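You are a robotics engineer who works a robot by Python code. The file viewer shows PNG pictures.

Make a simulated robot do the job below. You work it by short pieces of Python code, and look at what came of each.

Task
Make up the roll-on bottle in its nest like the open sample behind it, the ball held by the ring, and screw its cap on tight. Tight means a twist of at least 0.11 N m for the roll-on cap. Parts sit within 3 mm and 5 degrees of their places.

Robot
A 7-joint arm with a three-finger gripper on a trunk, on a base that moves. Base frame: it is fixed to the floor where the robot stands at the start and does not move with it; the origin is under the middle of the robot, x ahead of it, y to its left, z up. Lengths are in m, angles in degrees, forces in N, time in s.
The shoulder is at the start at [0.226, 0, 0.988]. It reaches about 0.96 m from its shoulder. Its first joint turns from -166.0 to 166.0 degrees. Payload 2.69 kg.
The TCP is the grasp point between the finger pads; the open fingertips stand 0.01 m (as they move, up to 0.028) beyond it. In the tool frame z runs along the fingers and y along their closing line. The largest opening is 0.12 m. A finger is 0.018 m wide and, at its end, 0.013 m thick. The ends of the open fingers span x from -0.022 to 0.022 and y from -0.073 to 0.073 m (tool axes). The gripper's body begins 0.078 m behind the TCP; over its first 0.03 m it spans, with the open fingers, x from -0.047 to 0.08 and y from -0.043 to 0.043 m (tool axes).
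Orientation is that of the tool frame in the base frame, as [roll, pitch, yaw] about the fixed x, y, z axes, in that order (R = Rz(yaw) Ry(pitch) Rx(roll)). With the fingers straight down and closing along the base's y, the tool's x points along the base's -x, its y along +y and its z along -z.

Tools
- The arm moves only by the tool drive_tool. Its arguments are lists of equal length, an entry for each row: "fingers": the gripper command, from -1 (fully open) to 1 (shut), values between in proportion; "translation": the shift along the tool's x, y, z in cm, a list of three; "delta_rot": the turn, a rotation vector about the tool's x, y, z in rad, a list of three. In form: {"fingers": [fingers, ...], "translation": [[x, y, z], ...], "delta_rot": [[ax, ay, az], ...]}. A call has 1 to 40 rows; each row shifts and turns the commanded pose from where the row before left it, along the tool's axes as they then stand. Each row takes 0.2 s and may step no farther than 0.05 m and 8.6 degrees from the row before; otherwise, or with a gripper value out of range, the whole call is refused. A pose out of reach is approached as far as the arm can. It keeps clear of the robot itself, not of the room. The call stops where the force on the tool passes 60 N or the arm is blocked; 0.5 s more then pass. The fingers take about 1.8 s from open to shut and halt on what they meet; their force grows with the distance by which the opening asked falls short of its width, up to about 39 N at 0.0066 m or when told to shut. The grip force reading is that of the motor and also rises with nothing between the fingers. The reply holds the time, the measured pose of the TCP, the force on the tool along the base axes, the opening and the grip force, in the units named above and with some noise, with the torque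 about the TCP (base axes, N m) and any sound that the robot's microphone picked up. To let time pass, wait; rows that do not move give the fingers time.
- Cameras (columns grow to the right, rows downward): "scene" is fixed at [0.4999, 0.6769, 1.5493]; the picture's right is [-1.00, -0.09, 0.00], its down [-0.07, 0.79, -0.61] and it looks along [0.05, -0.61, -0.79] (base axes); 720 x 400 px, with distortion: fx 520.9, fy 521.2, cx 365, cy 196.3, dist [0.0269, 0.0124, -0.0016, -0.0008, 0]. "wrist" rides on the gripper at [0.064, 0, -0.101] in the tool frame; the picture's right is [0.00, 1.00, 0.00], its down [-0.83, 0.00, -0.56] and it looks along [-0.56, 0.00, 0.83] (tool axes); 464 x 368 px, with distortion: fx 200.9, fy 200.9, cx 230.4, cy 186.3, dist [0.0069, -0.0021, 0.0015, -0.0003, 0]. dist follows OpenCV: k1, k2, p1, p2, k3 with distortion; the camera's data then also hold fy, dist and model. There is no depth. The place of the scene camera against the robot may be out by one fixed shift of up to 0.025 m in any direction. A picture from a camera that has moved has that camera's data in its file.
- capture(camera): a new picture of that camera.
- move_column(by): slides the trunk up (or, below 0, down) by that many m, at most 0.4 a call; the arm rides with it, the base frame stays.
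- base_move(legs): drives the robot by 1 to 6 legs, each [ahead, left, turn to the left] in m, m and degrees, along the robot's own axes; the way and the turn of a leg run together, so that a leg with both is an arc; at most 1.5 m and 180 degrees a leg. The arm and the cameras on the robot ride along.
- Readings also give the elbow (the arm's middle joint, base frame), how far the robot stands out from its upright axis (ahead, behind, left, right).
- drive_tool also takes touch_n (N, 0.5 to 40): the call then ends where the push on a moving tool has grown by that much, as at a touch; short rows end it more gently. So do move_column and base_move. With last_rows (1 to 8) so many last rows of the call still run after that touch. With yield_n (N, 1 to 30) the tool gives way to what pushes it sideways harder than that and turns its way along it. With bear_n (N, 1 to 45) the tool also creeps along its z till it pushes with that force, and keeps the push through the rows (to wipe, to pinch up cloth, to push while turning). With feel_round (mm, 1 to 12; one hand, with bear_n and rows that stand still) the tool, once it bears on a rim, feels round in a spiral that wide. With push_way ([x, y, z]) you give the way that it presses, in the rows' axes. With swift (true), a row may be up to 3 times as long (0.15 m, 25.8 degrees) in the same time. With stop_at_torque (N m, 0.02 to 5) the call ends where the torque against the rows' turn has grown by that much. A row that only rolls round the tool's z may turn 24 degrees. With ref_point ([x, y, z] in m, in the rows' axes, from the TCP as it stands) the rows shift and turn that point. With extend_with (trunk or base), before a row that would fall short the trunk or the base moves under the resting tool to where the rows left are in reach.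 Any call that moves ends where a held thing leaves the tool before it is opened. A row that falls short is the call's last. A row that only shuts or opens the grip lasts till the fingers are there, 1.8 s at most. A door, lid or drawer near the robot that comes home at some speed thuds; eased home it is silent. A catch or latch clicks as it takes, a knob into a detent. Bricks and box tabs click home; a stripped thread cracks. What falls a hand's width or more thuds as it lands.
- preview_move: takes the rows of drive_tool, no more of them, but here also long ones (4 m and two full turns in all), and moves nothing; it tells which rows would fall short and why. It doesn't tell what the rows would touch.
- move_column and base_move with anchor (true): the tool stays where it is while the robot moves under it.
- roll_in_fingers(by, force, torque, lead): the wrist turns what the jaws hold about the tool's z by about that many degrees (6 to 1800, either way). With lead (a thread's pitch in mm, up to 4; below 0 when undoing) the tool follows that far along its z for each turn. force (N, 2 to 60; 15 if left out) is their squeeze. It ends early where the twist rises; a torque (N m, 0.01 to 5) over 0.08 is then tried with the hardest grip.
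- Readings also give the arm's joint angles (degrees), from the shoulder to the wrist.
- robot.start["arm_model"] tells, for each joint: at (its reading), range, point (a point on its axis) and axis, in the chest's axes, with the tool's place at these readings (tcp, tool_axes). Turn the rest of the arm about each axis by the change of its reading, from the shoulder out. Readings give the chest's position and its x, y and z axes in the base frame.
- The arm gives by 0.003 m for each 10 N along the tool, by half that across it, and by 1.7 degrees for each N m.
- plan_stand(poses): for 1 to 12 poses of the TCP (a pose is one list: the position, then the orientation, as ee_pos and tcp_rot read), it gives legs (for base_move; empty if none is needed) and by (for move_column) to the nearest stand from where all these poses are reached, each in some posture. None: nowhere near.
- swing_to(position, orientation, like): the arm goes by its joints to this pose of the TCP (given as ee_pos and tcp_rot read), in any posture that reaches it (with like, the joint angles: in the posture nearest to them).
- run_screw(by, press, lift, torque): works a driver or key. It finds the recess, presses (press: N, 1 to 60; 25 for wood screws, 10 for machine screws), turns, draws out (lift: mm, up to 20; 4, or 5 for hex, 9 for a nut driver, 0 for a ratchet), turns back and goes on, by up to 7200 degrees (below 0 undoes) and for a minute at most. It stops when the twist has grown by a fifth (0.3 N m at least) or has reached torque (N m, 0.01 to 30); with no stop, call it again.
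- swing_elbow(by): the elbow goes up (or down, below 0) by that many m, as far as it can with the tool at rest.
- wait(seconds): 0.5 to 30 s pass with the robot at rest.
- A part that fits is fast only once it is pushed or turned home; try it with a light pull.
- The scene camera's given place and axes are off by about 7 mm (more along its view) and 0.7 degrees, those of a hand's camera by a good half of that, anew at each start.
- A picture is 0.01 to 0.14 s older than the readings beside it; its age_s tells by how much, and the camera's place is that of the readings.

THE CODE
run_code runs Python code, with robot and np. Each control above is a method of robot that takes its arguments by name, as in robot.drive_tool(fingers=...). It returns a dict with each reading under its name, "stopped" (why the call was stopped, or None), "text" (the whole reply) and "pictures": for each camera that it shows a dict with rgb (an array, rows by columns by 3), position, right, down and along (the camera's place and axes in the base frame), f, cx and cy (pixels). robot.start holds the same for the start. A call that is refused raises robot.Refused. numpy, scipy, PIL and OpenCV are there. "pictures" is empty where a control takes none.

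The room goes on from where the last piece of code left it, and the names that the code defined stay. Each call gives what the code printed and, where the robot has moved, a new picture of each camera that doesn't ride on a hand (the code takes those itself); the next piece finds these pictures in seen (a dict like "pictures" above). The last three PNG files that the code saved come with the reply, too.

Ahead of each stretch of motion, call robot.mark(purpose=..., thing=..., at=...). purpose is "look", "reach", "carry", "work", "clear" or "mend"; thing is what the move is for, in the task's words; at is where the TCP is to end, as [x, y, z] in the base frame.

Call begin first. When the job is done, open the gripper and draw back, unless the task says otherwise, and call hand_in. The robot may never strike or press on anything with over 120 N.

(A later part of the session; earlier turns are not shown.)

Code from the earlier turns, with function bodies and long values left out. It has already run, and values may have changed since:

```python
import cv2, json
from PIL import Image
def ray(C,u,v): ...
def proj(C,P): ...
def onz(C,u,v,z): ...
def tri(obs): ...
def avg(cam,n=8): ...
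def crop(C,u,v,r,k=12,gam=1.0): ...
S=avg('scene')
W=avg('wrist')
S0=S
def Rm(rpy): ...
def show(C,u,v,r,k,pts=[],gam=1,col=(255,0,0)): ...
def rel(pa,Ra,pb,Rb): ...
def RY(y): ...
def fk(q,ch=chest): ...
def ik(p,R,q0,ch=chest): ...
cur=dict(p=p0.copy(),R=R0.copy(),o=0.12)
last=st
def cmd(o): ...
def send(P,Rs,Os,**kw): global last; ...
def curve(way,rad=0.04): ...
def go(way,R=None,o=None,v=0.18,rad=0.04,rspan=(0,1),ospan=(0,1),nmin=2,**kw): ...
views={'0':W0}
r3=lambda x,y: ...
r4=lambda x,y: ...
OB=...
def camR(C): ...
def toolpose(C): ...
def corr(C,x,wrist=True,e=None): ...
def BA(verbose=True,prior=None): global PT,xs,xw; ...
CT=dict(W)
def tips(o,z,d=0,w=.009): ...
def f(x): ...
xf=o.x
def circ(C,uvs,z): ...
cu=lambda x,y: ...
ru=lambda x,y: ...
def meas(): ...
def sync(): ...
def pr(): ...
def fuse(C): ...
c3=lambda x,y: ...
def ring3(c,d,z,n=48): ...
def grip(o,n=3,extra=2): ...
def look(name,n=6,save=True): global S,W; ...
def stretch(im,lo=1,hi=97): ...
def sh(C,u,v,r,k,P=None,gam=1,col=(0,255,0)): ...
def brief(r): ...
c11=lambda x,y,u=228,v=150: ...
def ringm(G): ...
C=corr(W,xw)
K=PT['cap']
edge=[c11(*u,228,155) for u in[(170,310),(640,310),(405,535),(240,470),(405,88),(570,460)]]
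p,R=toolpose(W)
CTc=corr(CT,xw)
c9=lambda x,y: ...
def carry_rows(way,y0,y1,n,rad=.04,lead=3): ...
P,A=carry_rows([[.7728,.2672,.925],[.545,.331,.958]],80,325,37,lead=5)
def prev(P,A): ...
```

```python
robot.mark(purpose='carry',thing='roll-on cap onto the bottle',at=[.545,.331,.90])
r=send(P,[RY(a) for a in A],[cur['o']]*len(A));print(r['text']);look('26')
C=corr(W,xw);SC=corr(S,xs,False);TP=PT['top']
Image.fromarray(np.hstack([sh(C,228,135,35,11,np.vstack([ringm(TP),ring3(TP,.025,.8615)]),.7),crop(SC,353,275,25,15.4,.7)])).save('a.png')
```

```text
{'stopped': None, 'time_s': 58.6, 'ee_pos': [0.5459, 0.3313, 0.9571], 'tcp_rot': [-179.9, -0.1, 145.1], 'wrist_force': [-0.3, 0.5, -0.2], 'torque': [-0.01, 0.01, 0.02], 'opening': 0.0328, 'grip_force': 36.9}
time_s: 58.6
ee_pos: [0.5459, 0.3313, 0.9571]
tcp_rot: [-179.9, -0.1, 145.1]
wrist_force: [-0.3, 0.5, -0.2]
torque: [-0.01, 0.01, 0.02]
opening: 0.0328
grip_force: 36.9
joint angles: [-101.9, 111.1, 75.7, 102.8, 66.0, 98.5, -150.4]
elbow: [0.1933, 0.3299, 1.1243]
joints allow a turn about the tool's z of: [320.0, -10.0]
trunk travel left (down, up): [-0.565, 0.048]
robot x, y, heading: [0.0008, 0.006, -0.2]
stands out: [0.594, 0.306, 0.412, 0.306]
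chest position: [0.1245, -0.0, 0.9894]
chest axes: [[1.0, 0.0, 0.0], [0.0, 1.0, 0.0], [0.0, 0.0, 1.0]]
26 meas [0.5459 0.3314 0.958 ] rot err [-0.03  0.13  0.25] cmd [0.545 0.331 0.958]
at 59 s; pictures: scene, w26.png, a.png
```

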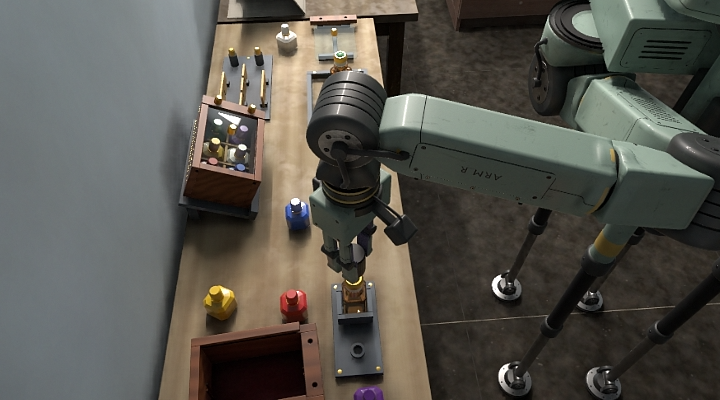

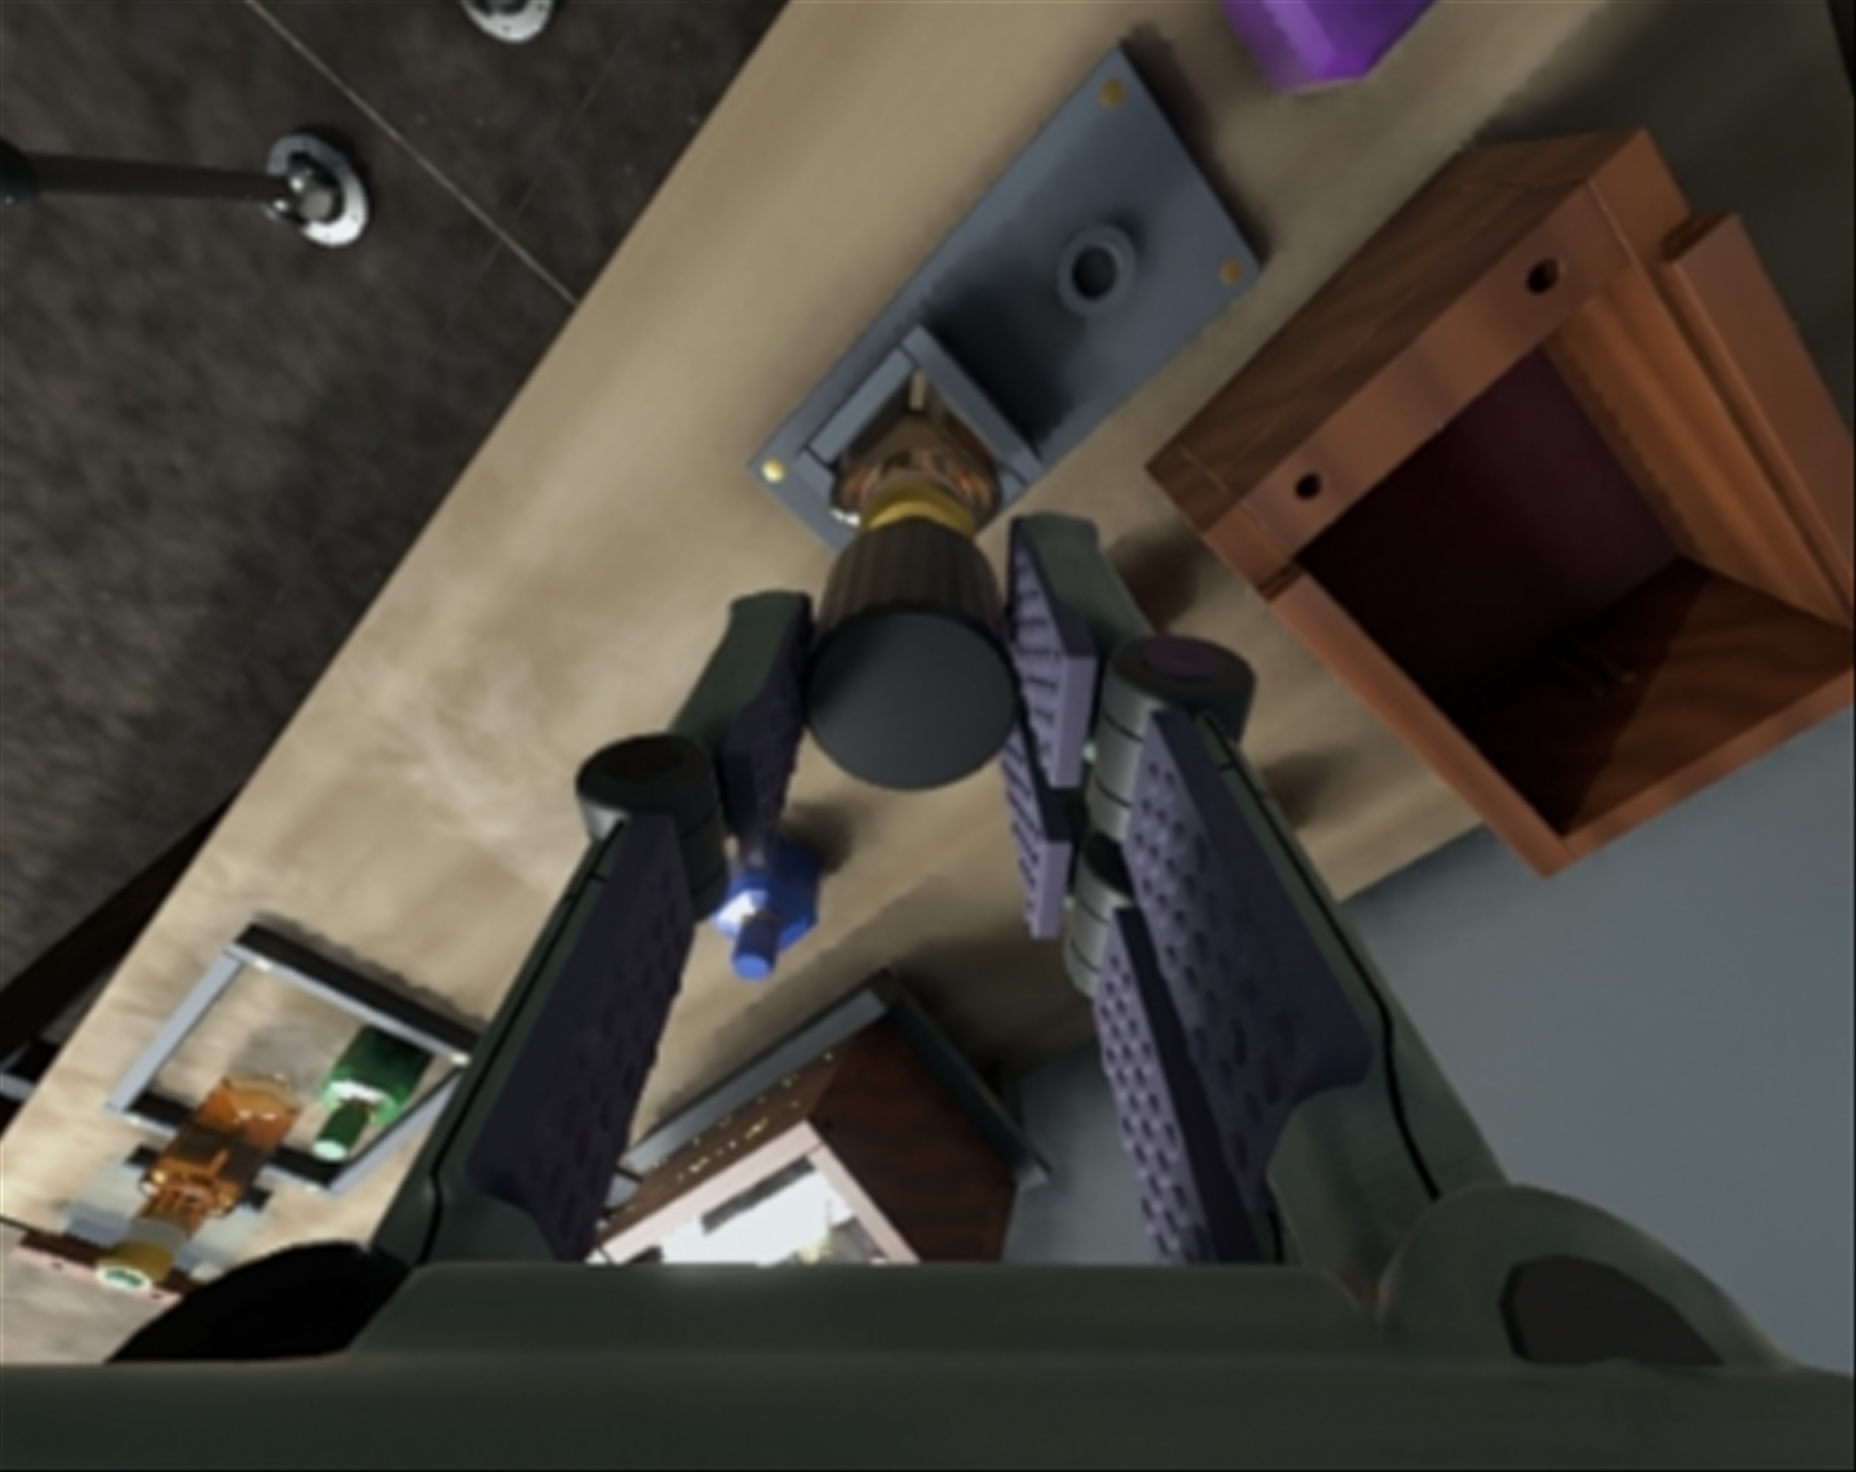

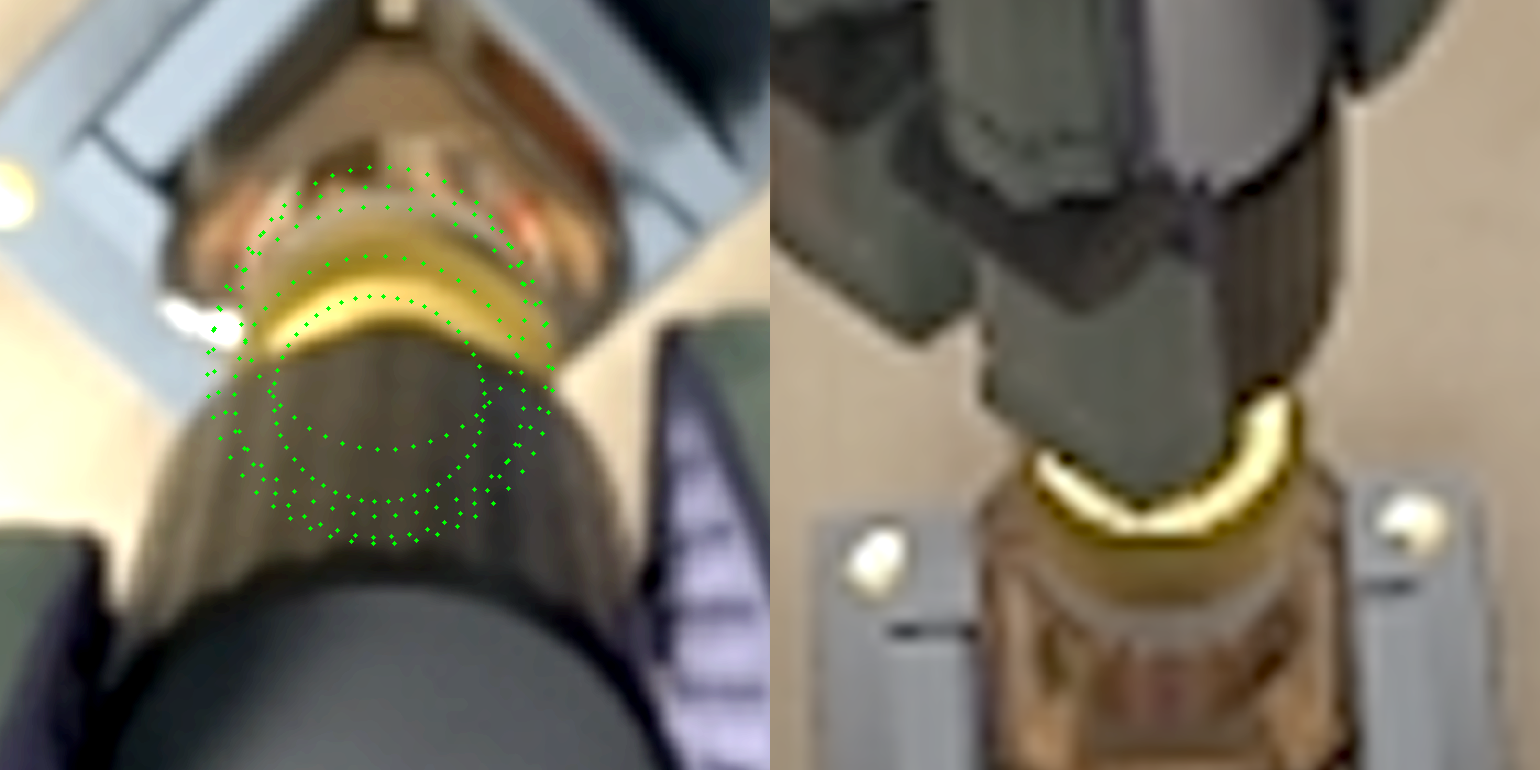

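```python
x,y=.5456,.3313
zs=[.956,.951,.946,.941,.936,.932,.928,.924,.920,.916,.912,.909,.907,.905,.9035,.902,.9005,.899]
r=send([[x,y,z] for z in zs],[cur['R']]*len(zs),[cur['o']]*len(zs),touch_n=4);look('27',save=False)
C=corr(W,xw);SC=corr(S,xs,False)
Image.fromarray(np.hstack([crop(C,228,140,55,7,.7),crop(SC,353,280,25,15.4,.7)])).save('a.png')
```

```text
{'stopped': "stopped in row 17: the force on the tool changed by as much as was asked; the commanded pose now lies on the row's line, as far along as the tool got", 'time_s': 62.5, 'ee_pos': [0.5458, 0.3317, 0.9054], 'tcp_rot': [180.0, -0.2, 145.0], 'wrist_force': [-0.2, -0.2, 0.6], 'torque': [0.05, 0.0, 0.0], 'opening': 0.0328, 'grip_force': 37.2, 'stopped in row 17': "the force on the tool changed by as much as was asked; the commanded pose now lies on the row's line, as far along as the tool got"}
27 meas [0.5463 0.3317 0.9053] rot err [0.11 0.11 0.14] cmd [0.5458 0.3317 0.9054]
at 62 s; pictures: scene, a.png
```

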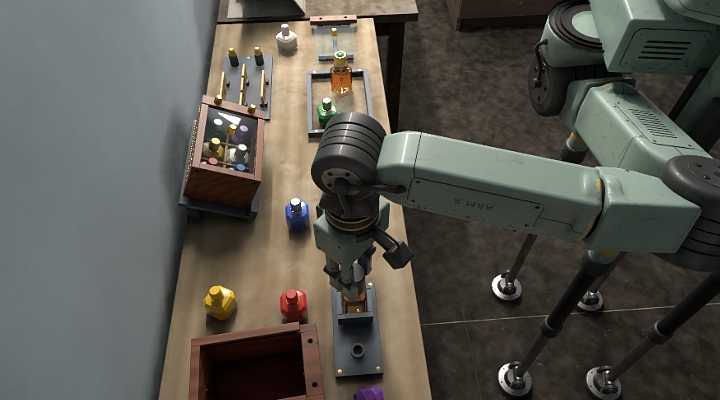

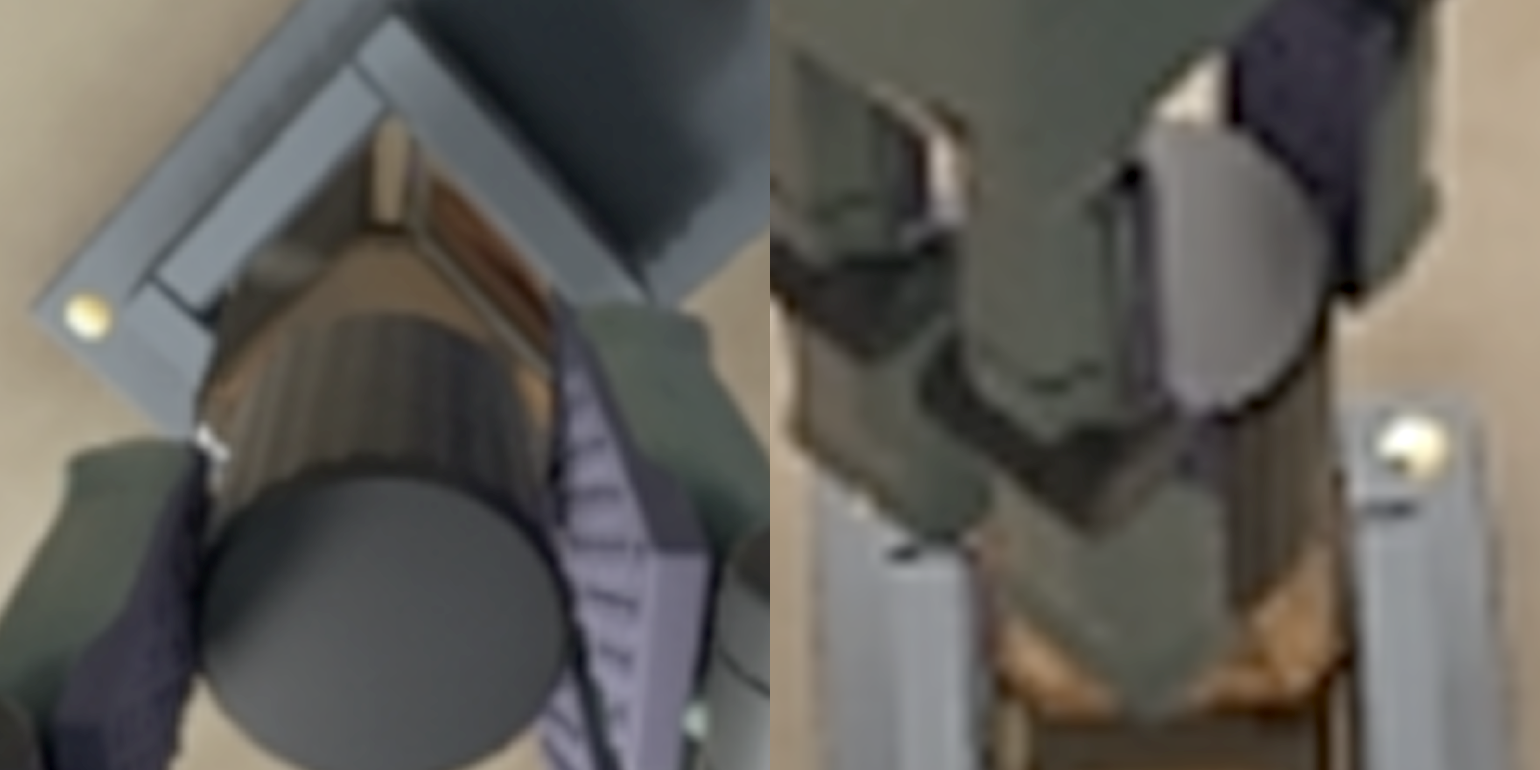

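```python
robot.mark(purpose='work',thing='screw the roll-on cap on tight',at=[.546,.3315,.902])
yaw=325
def turn(degs,o,**kw):
    global last
    r=robot.drive_tool(fingers=[cmd(o)]*len(degs),translation=[[0,0,0]]*len(degs),delta_rot=[[0,0,float(np.radians(d))] for d in degs],ref_point=[-.0008,.0005,0],**kw)
    last=r;brief(r);print(r['joint angles'],r.get("joints allow a turn about the tool's z of"))
    cur.update(p=np.array(r['ee_pos']),R=RY(r['tcp_rot'][2]+180),o=o);return r
r=turn([2,5]+[8]*23+[6],.0295,bear_n=4,stop_at_torque=.09);look('28',save=False)
C=corr(W,xw);SC=corr(S,xs,False)
Image.fromarray(np.hstack([crop(C,228,140,55,7,.7),crop(SC,353,280,25,15.4,.7)])).save('a.png')
```

```text
{'stopped': None, 'time_s': 68.1, 'ee_pos': [0.5476, 0.3317, 0.904], 'tcp_rot': [180.0, 0.0, -52.4], 'wrist_force': [0.5, -0.1, 3.2], 'torque': [0.0, -0.06, 0.01], 'opening': 0.0328, 'grip_force': 13.2}
[-98.3, 93.3, 69.8, 106.8, 80.6, 108.2, 41.6] [130.0, -210.0]
28 meas [0.5482 0.3313 0.9039] rot err [-0.03 -0.03  0.12] cmd [0.5476 0.3317 0.904 ]
at 68 s; pictures: scene, a.png
```

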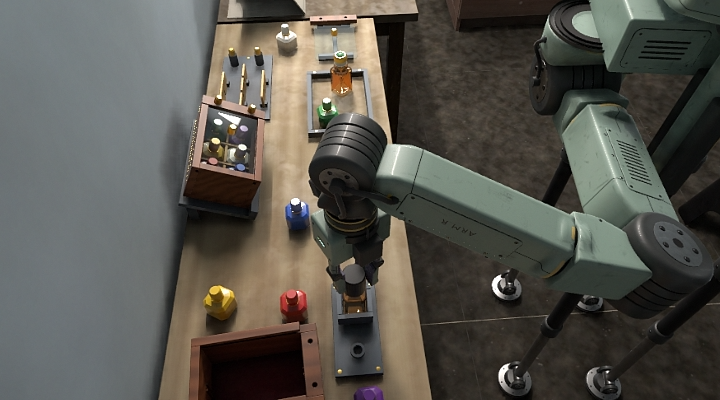

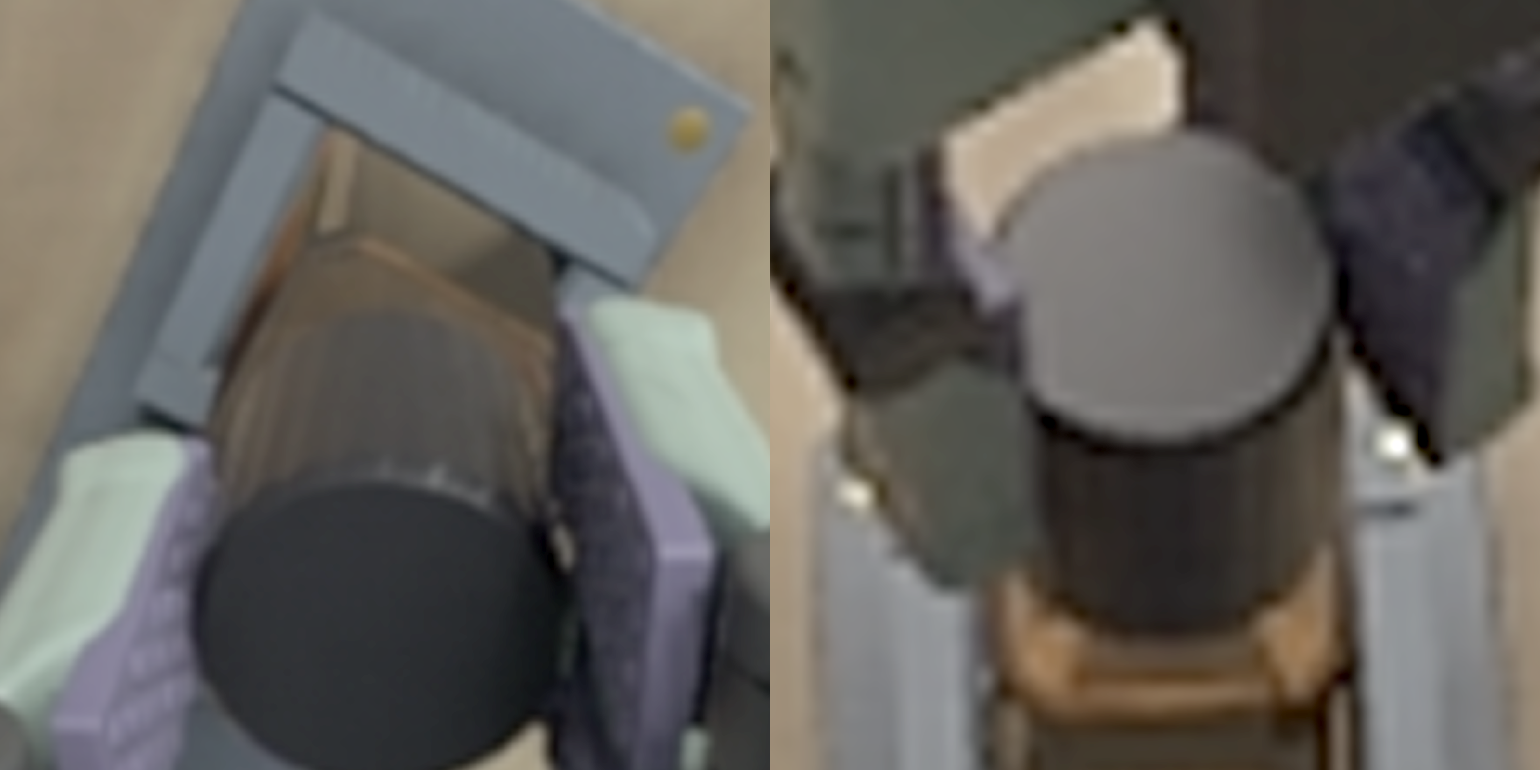

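```python
r=turn([4]+[6]*19+[4],.0295,bear_n=4,stop_at_torque=.09);look('29',save=False)
C=corr(W,xw);SC=corr(S,xs,False)
Image.fromarray(np.hstack([crop(C,228,140,55,7,.7),crop(SC,353,280,25,15.4,.7)])).save('a.png')
```

```text
{'stopped': None, 'time_s': 72.7, 'ee_pos': [0.5464, 0.3302, 0.9017], 'tcp_rot': [180.0, 0.1, -174.1], 'wrist_force': [0.2, 0.4, 3.0], 'torque': [0.0, 0.01, 0.02], 'opening': 0.0328, 'grip_force': 13.4}
[-96.8, 88.6, 66.2, 107.4, 84.1, 113.0, 162.7] [10.0, -330.0]
29 meas [0.5457 0.3301 0.9022] rot err [ 0.05 -0.13  0.11] cmd [0.5464 0.3302 0.9017]
at 73 s; pictures: scene, a.png
```

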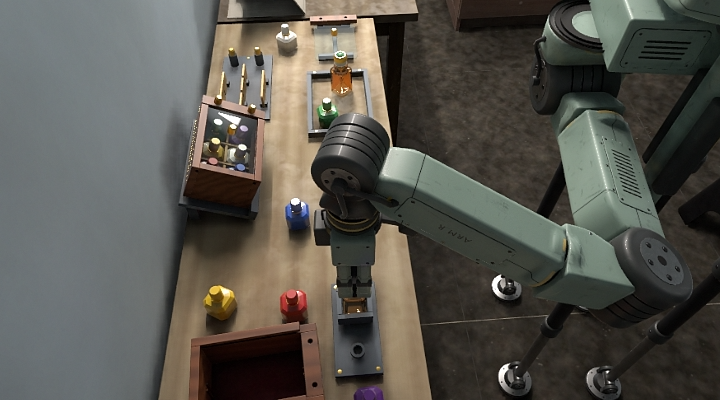

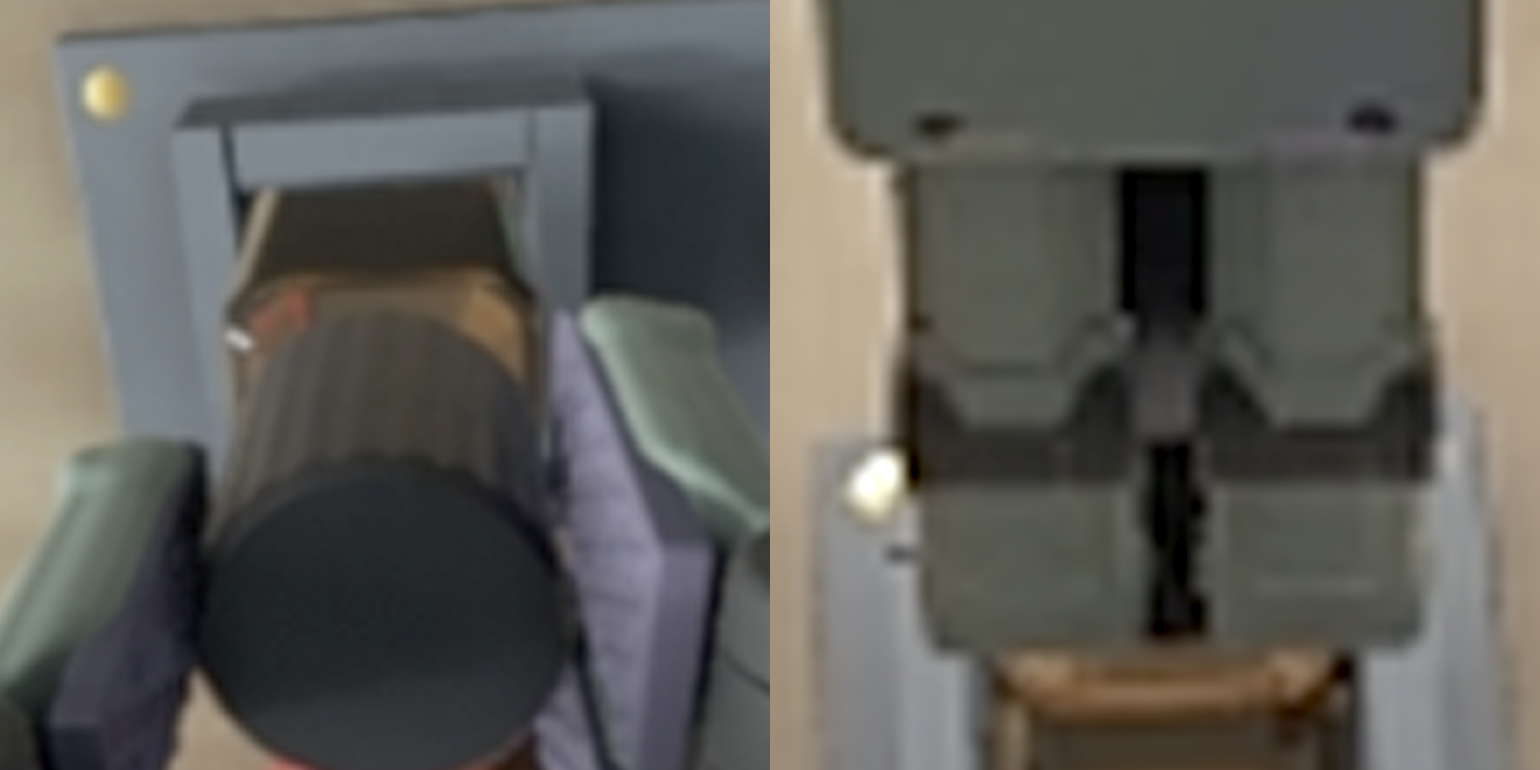

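```python
degs=[0,0,-8,-18,-23,-23,-23,-23,-23,-18,-9,0,0]
Os=[.037,.042]+[.042]*9+[.036,.0293]
r=robot.drive_tool(fingers=[cmd(o) for o in Os[:-2]],translation=[[0,0,0]]*11,delta_rot=[[0,0,float(np.radians(d))] for d in degs[:-2]]);last=r;brief(r);print(r['joint angles'])
cur.update(p=np.array(r['ee_pos']),R=RY(r['tcp_rot'][2]+180),o=.042)
look('30',save=False);C=corr(W,xw);SC=corr(S,xs,False)
Image.fromarray(np.hstack([crop(C,228,165,45,9,.6),crop(SC,353,280,25,16.2,.7)])).save('a.png')
```

```text
{'stopped': None, 'time_s': 75.7, 'ee_pos': [0.5474, 0.3316, 0.9], 'tcp_rot': [179.8, 0.0, -5.7], 'wrist_force': [1.3, 0.2, -0.6], 'torque': [-0.01, 0.0, -0.01], 'opening': 0.0422, 'grip_force': 0.1}
[-103.0, 110.4, 82.4, 107.1, 68.1, 90.9, 0.0]
30 meas [0.5474 0.3315 0.9008] rot err [-0.22  0.02  0.11] cmd [0.5474 0.3316 0.9   ]
at 76 s; pictures: scene, a.png
```

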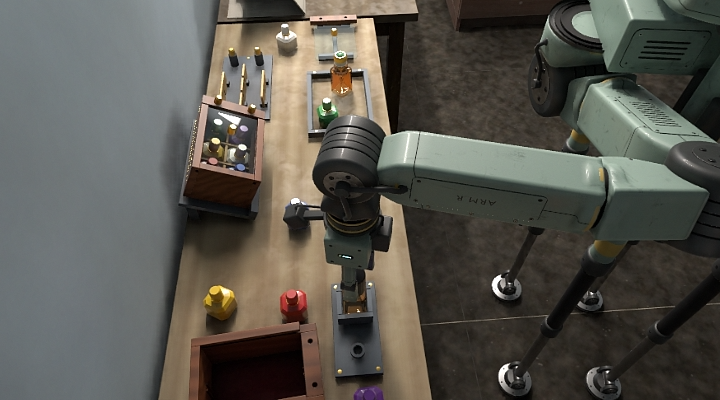

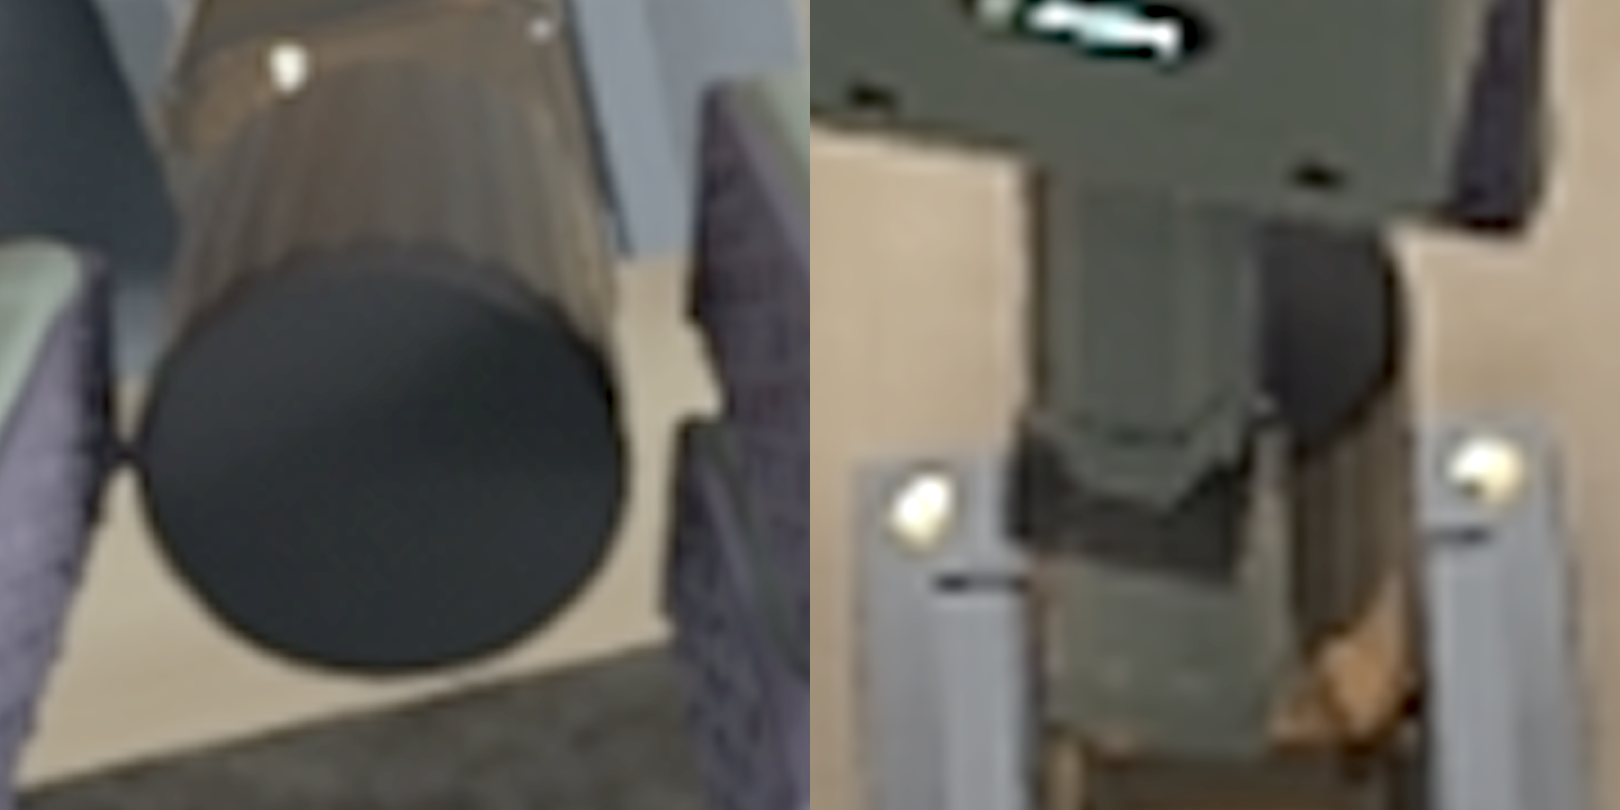

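```python
r=robot.drive_tool(fingers=[cmd(o) for o in(.038,.034,.0293)],translation=[[.06,-.06,0],[.06,-.06,0],[0,0,0]],delta_rot=[[0,0,0]]*3);last=r;brief(r)
def turn(degs,o,**kw):
    global last
    r=robot.drive_tool(fingers=[cmd(o)]*len(degs),translation=[[0,0,0]]*len(degs),delta_rot=[[0,0,float(np.radians(d))] for d in degs],ref_point=[0,.0005,0],**kw)
    last=r;brief(r);print(r['joint angles'],r.get("joints allow a turn about the tool's z of"))
    cur.update(p=np.array(r['ee_pos']),R=RY(r['tcp_rot'][2]+180),o=o);return r
r=turn([3]+[5]*32,.0293,bear_n=4,stop_at_torque=.10);look('31',save=False)
C=corr(W,xw);SC=corr(S,xs,False)
Image.fromarray(np.hstack([crop(C,228,140,55,7,.7),crop(SC,353,280,25,15.4,.7)])).save('a.png')
```

```text
{'stopped': None, 'time_s': 76.6, 'ee_pos': [0.548, 0.3321, 0.9007], 'tcp_rot': [179.7, 0.1, -6.1], 'wrist_force': [-1.0, 0.2, -0.5], 'torque': [0.03, -0.04, 0.02], 'opening': 0.0327, 'grip_force': 17.5}
{'stopped': None, 'time_s': 83.7, 'ee_pos': [0.5479, 0.3317, 0.8998], 'tcp_rot': [179.8, -0.2, -169.1], 'wrist_force': [-1.4, 0.9, 2.6], 'torque': [-0.02, 0.07, 0.04], 'opening': 0.0327, 'grip_force': 16.5}
[-99.1, 95.6, 72.1, 107.0, 79.1, 105.5, 159.0] [10.0, -180.0]
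31 meas [0.5471 0.3313 0.8993] rot err [0.1  0.21 0.07] cmd [0.5479 0.3317 0.8998]
at 84 s; pictures: scene, a.png
```

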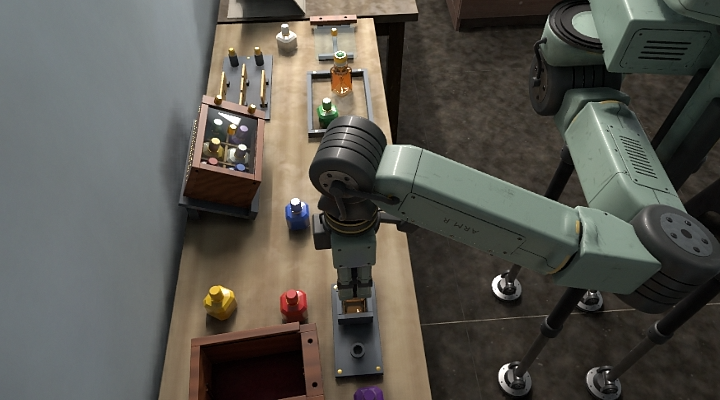

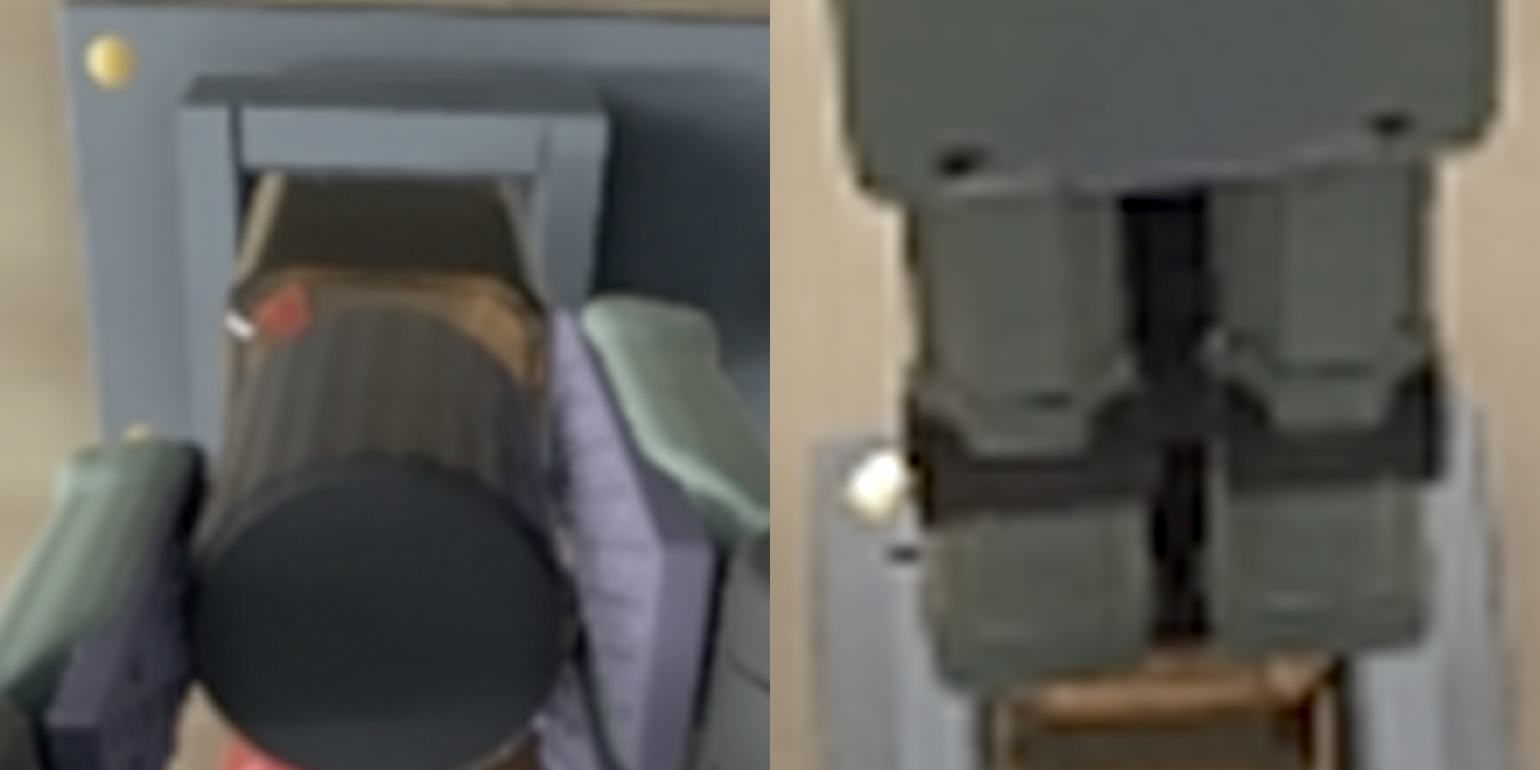

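```python
degs=[0,0,-8,-18,-23,-23,-23,-23,-23,-15,-6,0,0]
Os=[.037,.042]+[.042]*8+[.040,.035,.0293]
r=robot.drive_tool(fingers=[cmd(o) for o in Os],translation=[[0,0,-.08]]+[[0,0,0]]*10+[[0,-.04,0],[0,0,0]],delta_rot=[[0,0,float(np.radians(d))] for d in degs]);last=r;brief(r);print(r['joint angles'])
if not r['stopped']:
    r=turn([2]+[4]*39,.0293,bear_n=4,stop_at_torque=.10)
look('32',save=False)
C=corr(W,xw);SC=corr(S,xs,False)
Image.fromarray(np.hstack([crop(C,228,140,55,7,.7),crop(SC,353,280,25,15.4,.7)])).save('a.png')
```

```text
{'stopped': None, 'time_s': 87.6, 'ee_pos': [0.5477, 0.3302, 0.8987], 'tcp_rot': [179.9, 0.2, -6.7], 'wrist_force': [0.6, -0.1, -0.4], 'torque': [0.03, 0.0, -0.01], 'opening': 0.0327, 'grip_force': 14.3}
[-102.7, 110.8, 83.0, 107.2, 68.0, 90.2, 1.0]
{'stopped': None, 'time_s': 96.0, 'ee_pos': [0.5479, 0.3297, 0.8975], 'tcp_rot': [179.8, -0.3, -165.0], 'wrist_force': [-1.9, 2.7, 3.7], 'torque': [0.17, 0.1, 0.01], 'opening': 0.0327, 'grip_force': 13.1}
[-99.3, 96.2, 72.9, 107.3, 78.9, 104.6, 154.6] [10.0, -170.0]
32 meas [0.5479 0.3302 0.8978] rot err [0.19 0.34 0.2 ] cmd [0.5479 0.3297 0.8975]
at 96 s; pictures: scene, a.png
```

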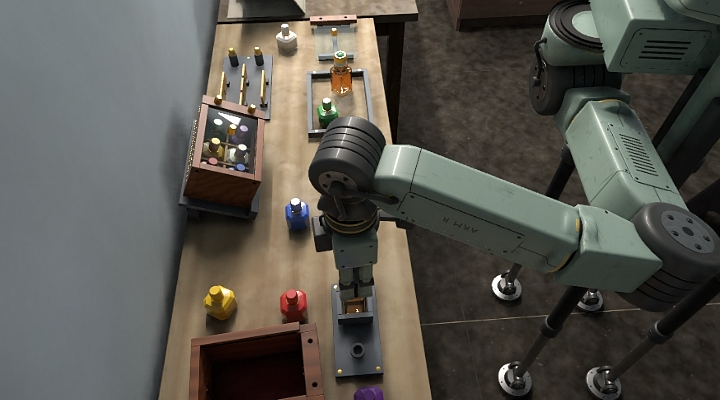

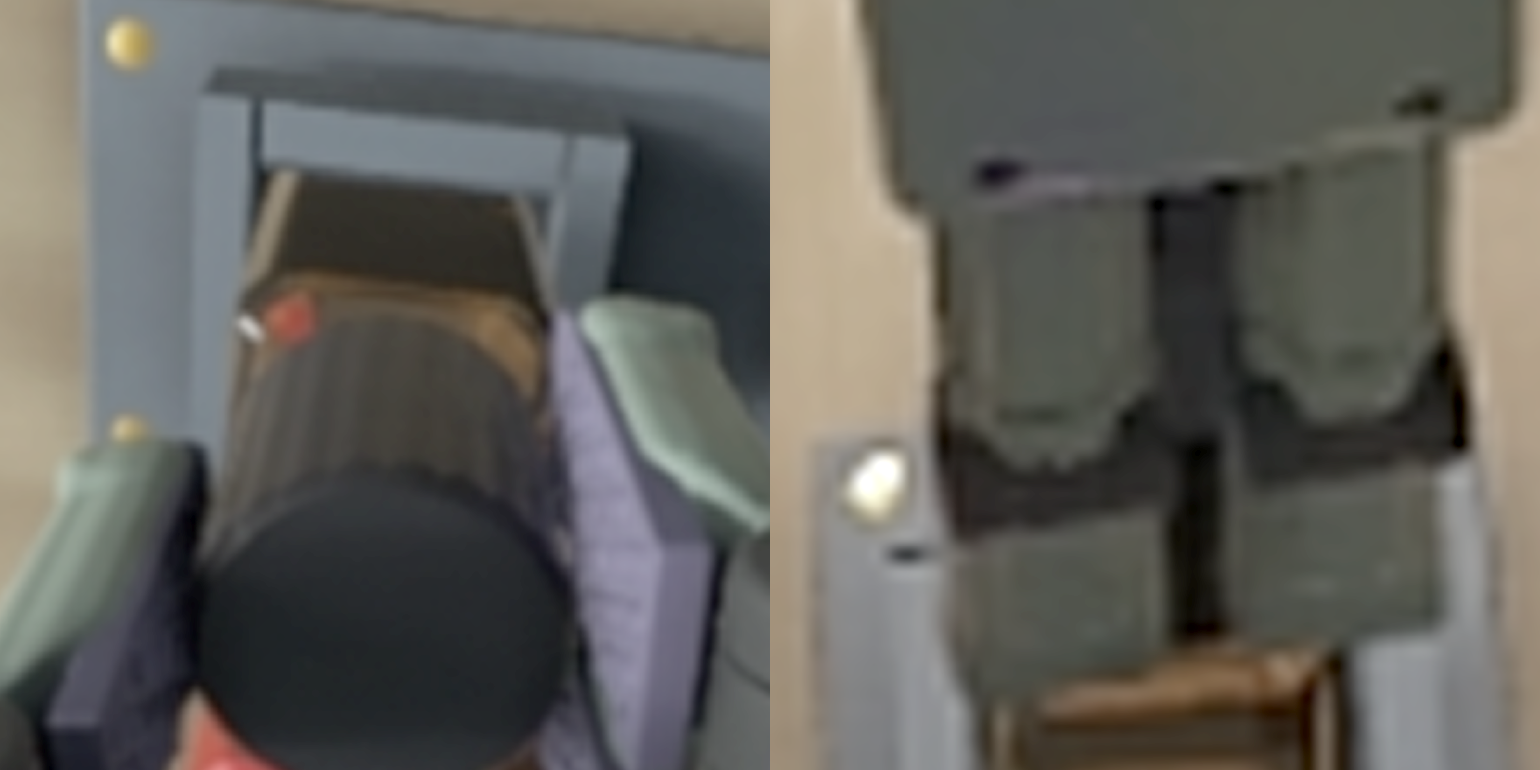

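```python
from scipy.ndimage import map_coordinates,gaussian_filter
def capfit(C):
    im=C['rgb'].astype(float).mean(2);CTc=corr(CT,xw)
    a=np.radians(np.r_[np.linspace(130,230,30)])
    best=[]
    # silhouette of far half, radial search
    uv=[]
    for t in np.radians(np.linspace(125,235,23)):
        rr=np.linspace(.013,.020,141);P=np.c_[-.0015+rr*np.cos(t),.0015+rr*np.sin(t),np.full(141,.009)]
        q=proj(CTc,P);v=map_coordinates(im,[q[:,1],q[:,0]],order=3);g=np.gradient(v);uv.append(q[np.argmax(g)])
    return circ(CTc,uv,.010),np.max(np.array(uv)[:,1])
for k in('26','27','28','29','30','31','32'): print(k,capfit(views[k]),toolpose(views[k])[0][2].round(4))
def rot(C,a,k=22,r=18):
    M=cv2.getRotationMatrix2D((228.3,128),a,k);M[:,2]+=np.array([r*k-228.3,r*k*.6-128])
    return stretch(cv2.warpAffine(C['rgb'],M,(2*r*k,int(1.2*r*k)),flags=cv2.INTER_CUBIC))
Image.fromarray(np.hstack([rot(views['29'],-3.5)[:,130:660],rot(views['31'],1.5)[:,130:660],rot(views['32'],5.5)[:,130:660]])).save('a.png')
```

```text
26 ((array([-0.0019,  0.0013]), np.float64(0.0329), np.float64(6e-05)), np.float64(197.69814356149206)) 0.958
27 ((array([-0.002 ,  0.0013]), np.float64(0.0327), np.float64(8e-05)), np.float64(197.63689193074777)) 0.9053
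28 ((array([-0.0022,  0.0015]), np.float64(0.0321), np.float64(6e-05)), np.float64(197.51431182407927)) 0.9039
29 ((array([-0.0007,  0.0019]), np.float64(0.035), np.float64(0.00065)), np.float64(197.49795466330988)) 0.9022
30 ((array([0.0003, 0.0001]), np.float64(0.0341), np.float64(8e-05)), np.float64(195.71586191251697)) 0.9008
31 ((array([-0.0024,  0.0016]), np.float64(0.0328), np.float64(0.00091)), np.float64(200.45404240183663)) 0.8993
32 ((array([-0.0022,  0.0014]), np.float64(0.0349), np.float64(0.00041)), np.float64(199.49984295428044)) 0.8978
at 96 s; pictures: a.png
```

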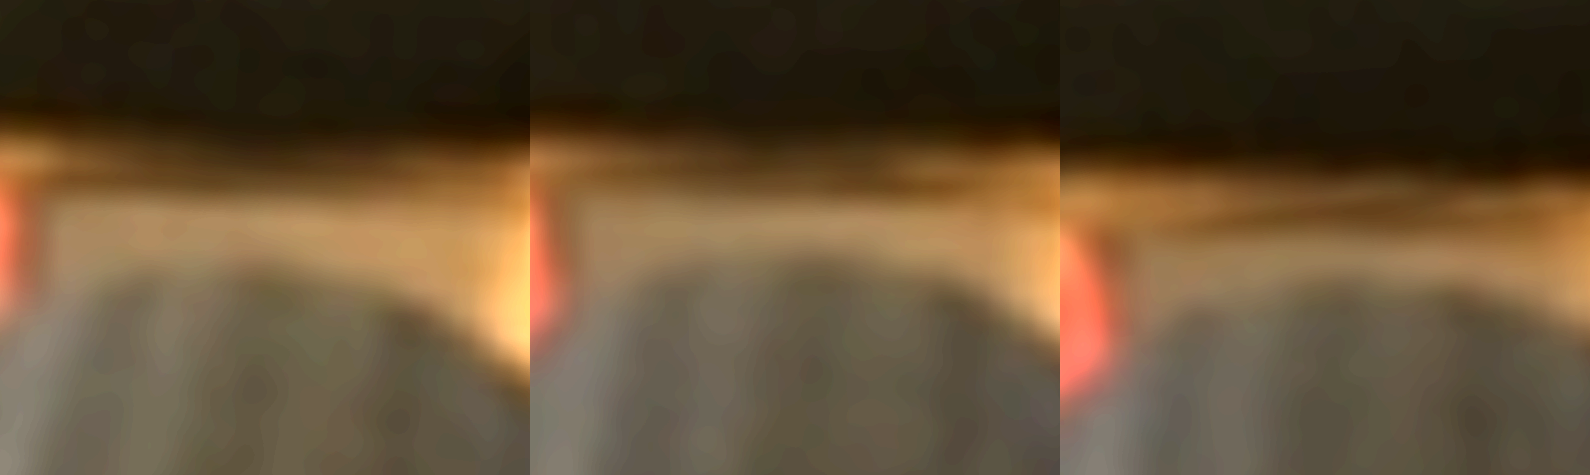

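```python
d=(cur['R'].T@np.array([-.0012,.0015,.0008])*100).tolist()
degs=[0,0,-8,-18,-23,-23,-23,-23,-23,-12,-4,0,0]
Os=[.037,.042]+[.042]*8+[.040,.035,.0290]
r=robot.drive_tool(fingers=[cmd(o) for o in Os],translation=[d]+[[0,0,0]]*12,delta_rot=[[0,0,float(np.radians(d))] for d in degs]);last=r;brief(r);print(r['joint angles'])
def turn(degs,o,**kw):
    global last
    r=robot.drive_tool(fingers=[cmd(o)]*len(degs),translation=[[0,0,0]]*len(degs),delta_rot=[[0,0,float(np.radians(d))] for d in degs],**kw)
    last=r;brief(r);print(r['joint angles'],r.get("joints allow a turn about the tool's z of"))
    cur.update(p=np.array(r['ee_pos']),R=RY(r['tcp_rot'][2]+180),o=o);return r
if not r['stopped']:
    r=turn([2]+[4]*39,.0290,bear_n=4,stop_at_torque=.10)
look('33',save=False)
C=corr(W,xw);SC=corr(S,xs,False)
Image.fromarray(np.hstack([crop(C,228,140,55,7,.7),crop(SC,353,280,25,15.4,.7)])).save('a.png')
```

```text
{'stopped': None, 'time_s': 99.6, 'ee_pos': [0.5467, 0.3298, 0.8965], 'tcp_rot': [-179.9, 0.1, -8.2], 'wrist_force': [-0.9, 0.0, -0.4], 'mean force': [-0.32, 0.1, 0.18], 'torque': [-0.01, -0.01, 0.02], 'opening': 0.0327, 'grip_force': 15.3}
[-102.5, 109.2, 82.4, 107.4, 69.4, 91.4, 1.7]
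{'stopped': 'stopped in row 18: the torque grew by the amount asked; the commanded pose is now the measured one', 'time_s': 103.8, 'ee_pos': [0.5464, 0.3302, 0.896], 'tcp_rot': [179.9, 0.5, -73.9], 'wrist_force': [-0.9, 0.5, 0.2], 'torque': [0.02, 0.03, 0.0], 'opening': 0.0327, 'grip_force': 14.9, 'stopped in row 18': 'the torque grew by the amount asked; the commanded pose is now the measured one'}
[-101.4, 102.5, 77.7, 107.6, 74.6, 97.9, 65.1] [110.0, -90.0]
33 meas [0.5466 0.3305 0.8961] rot err [0.47 0.23 0.21] cmd [0.5464 0.3302 0.896 ]
at 104 s; pictures: scene, a.png
```

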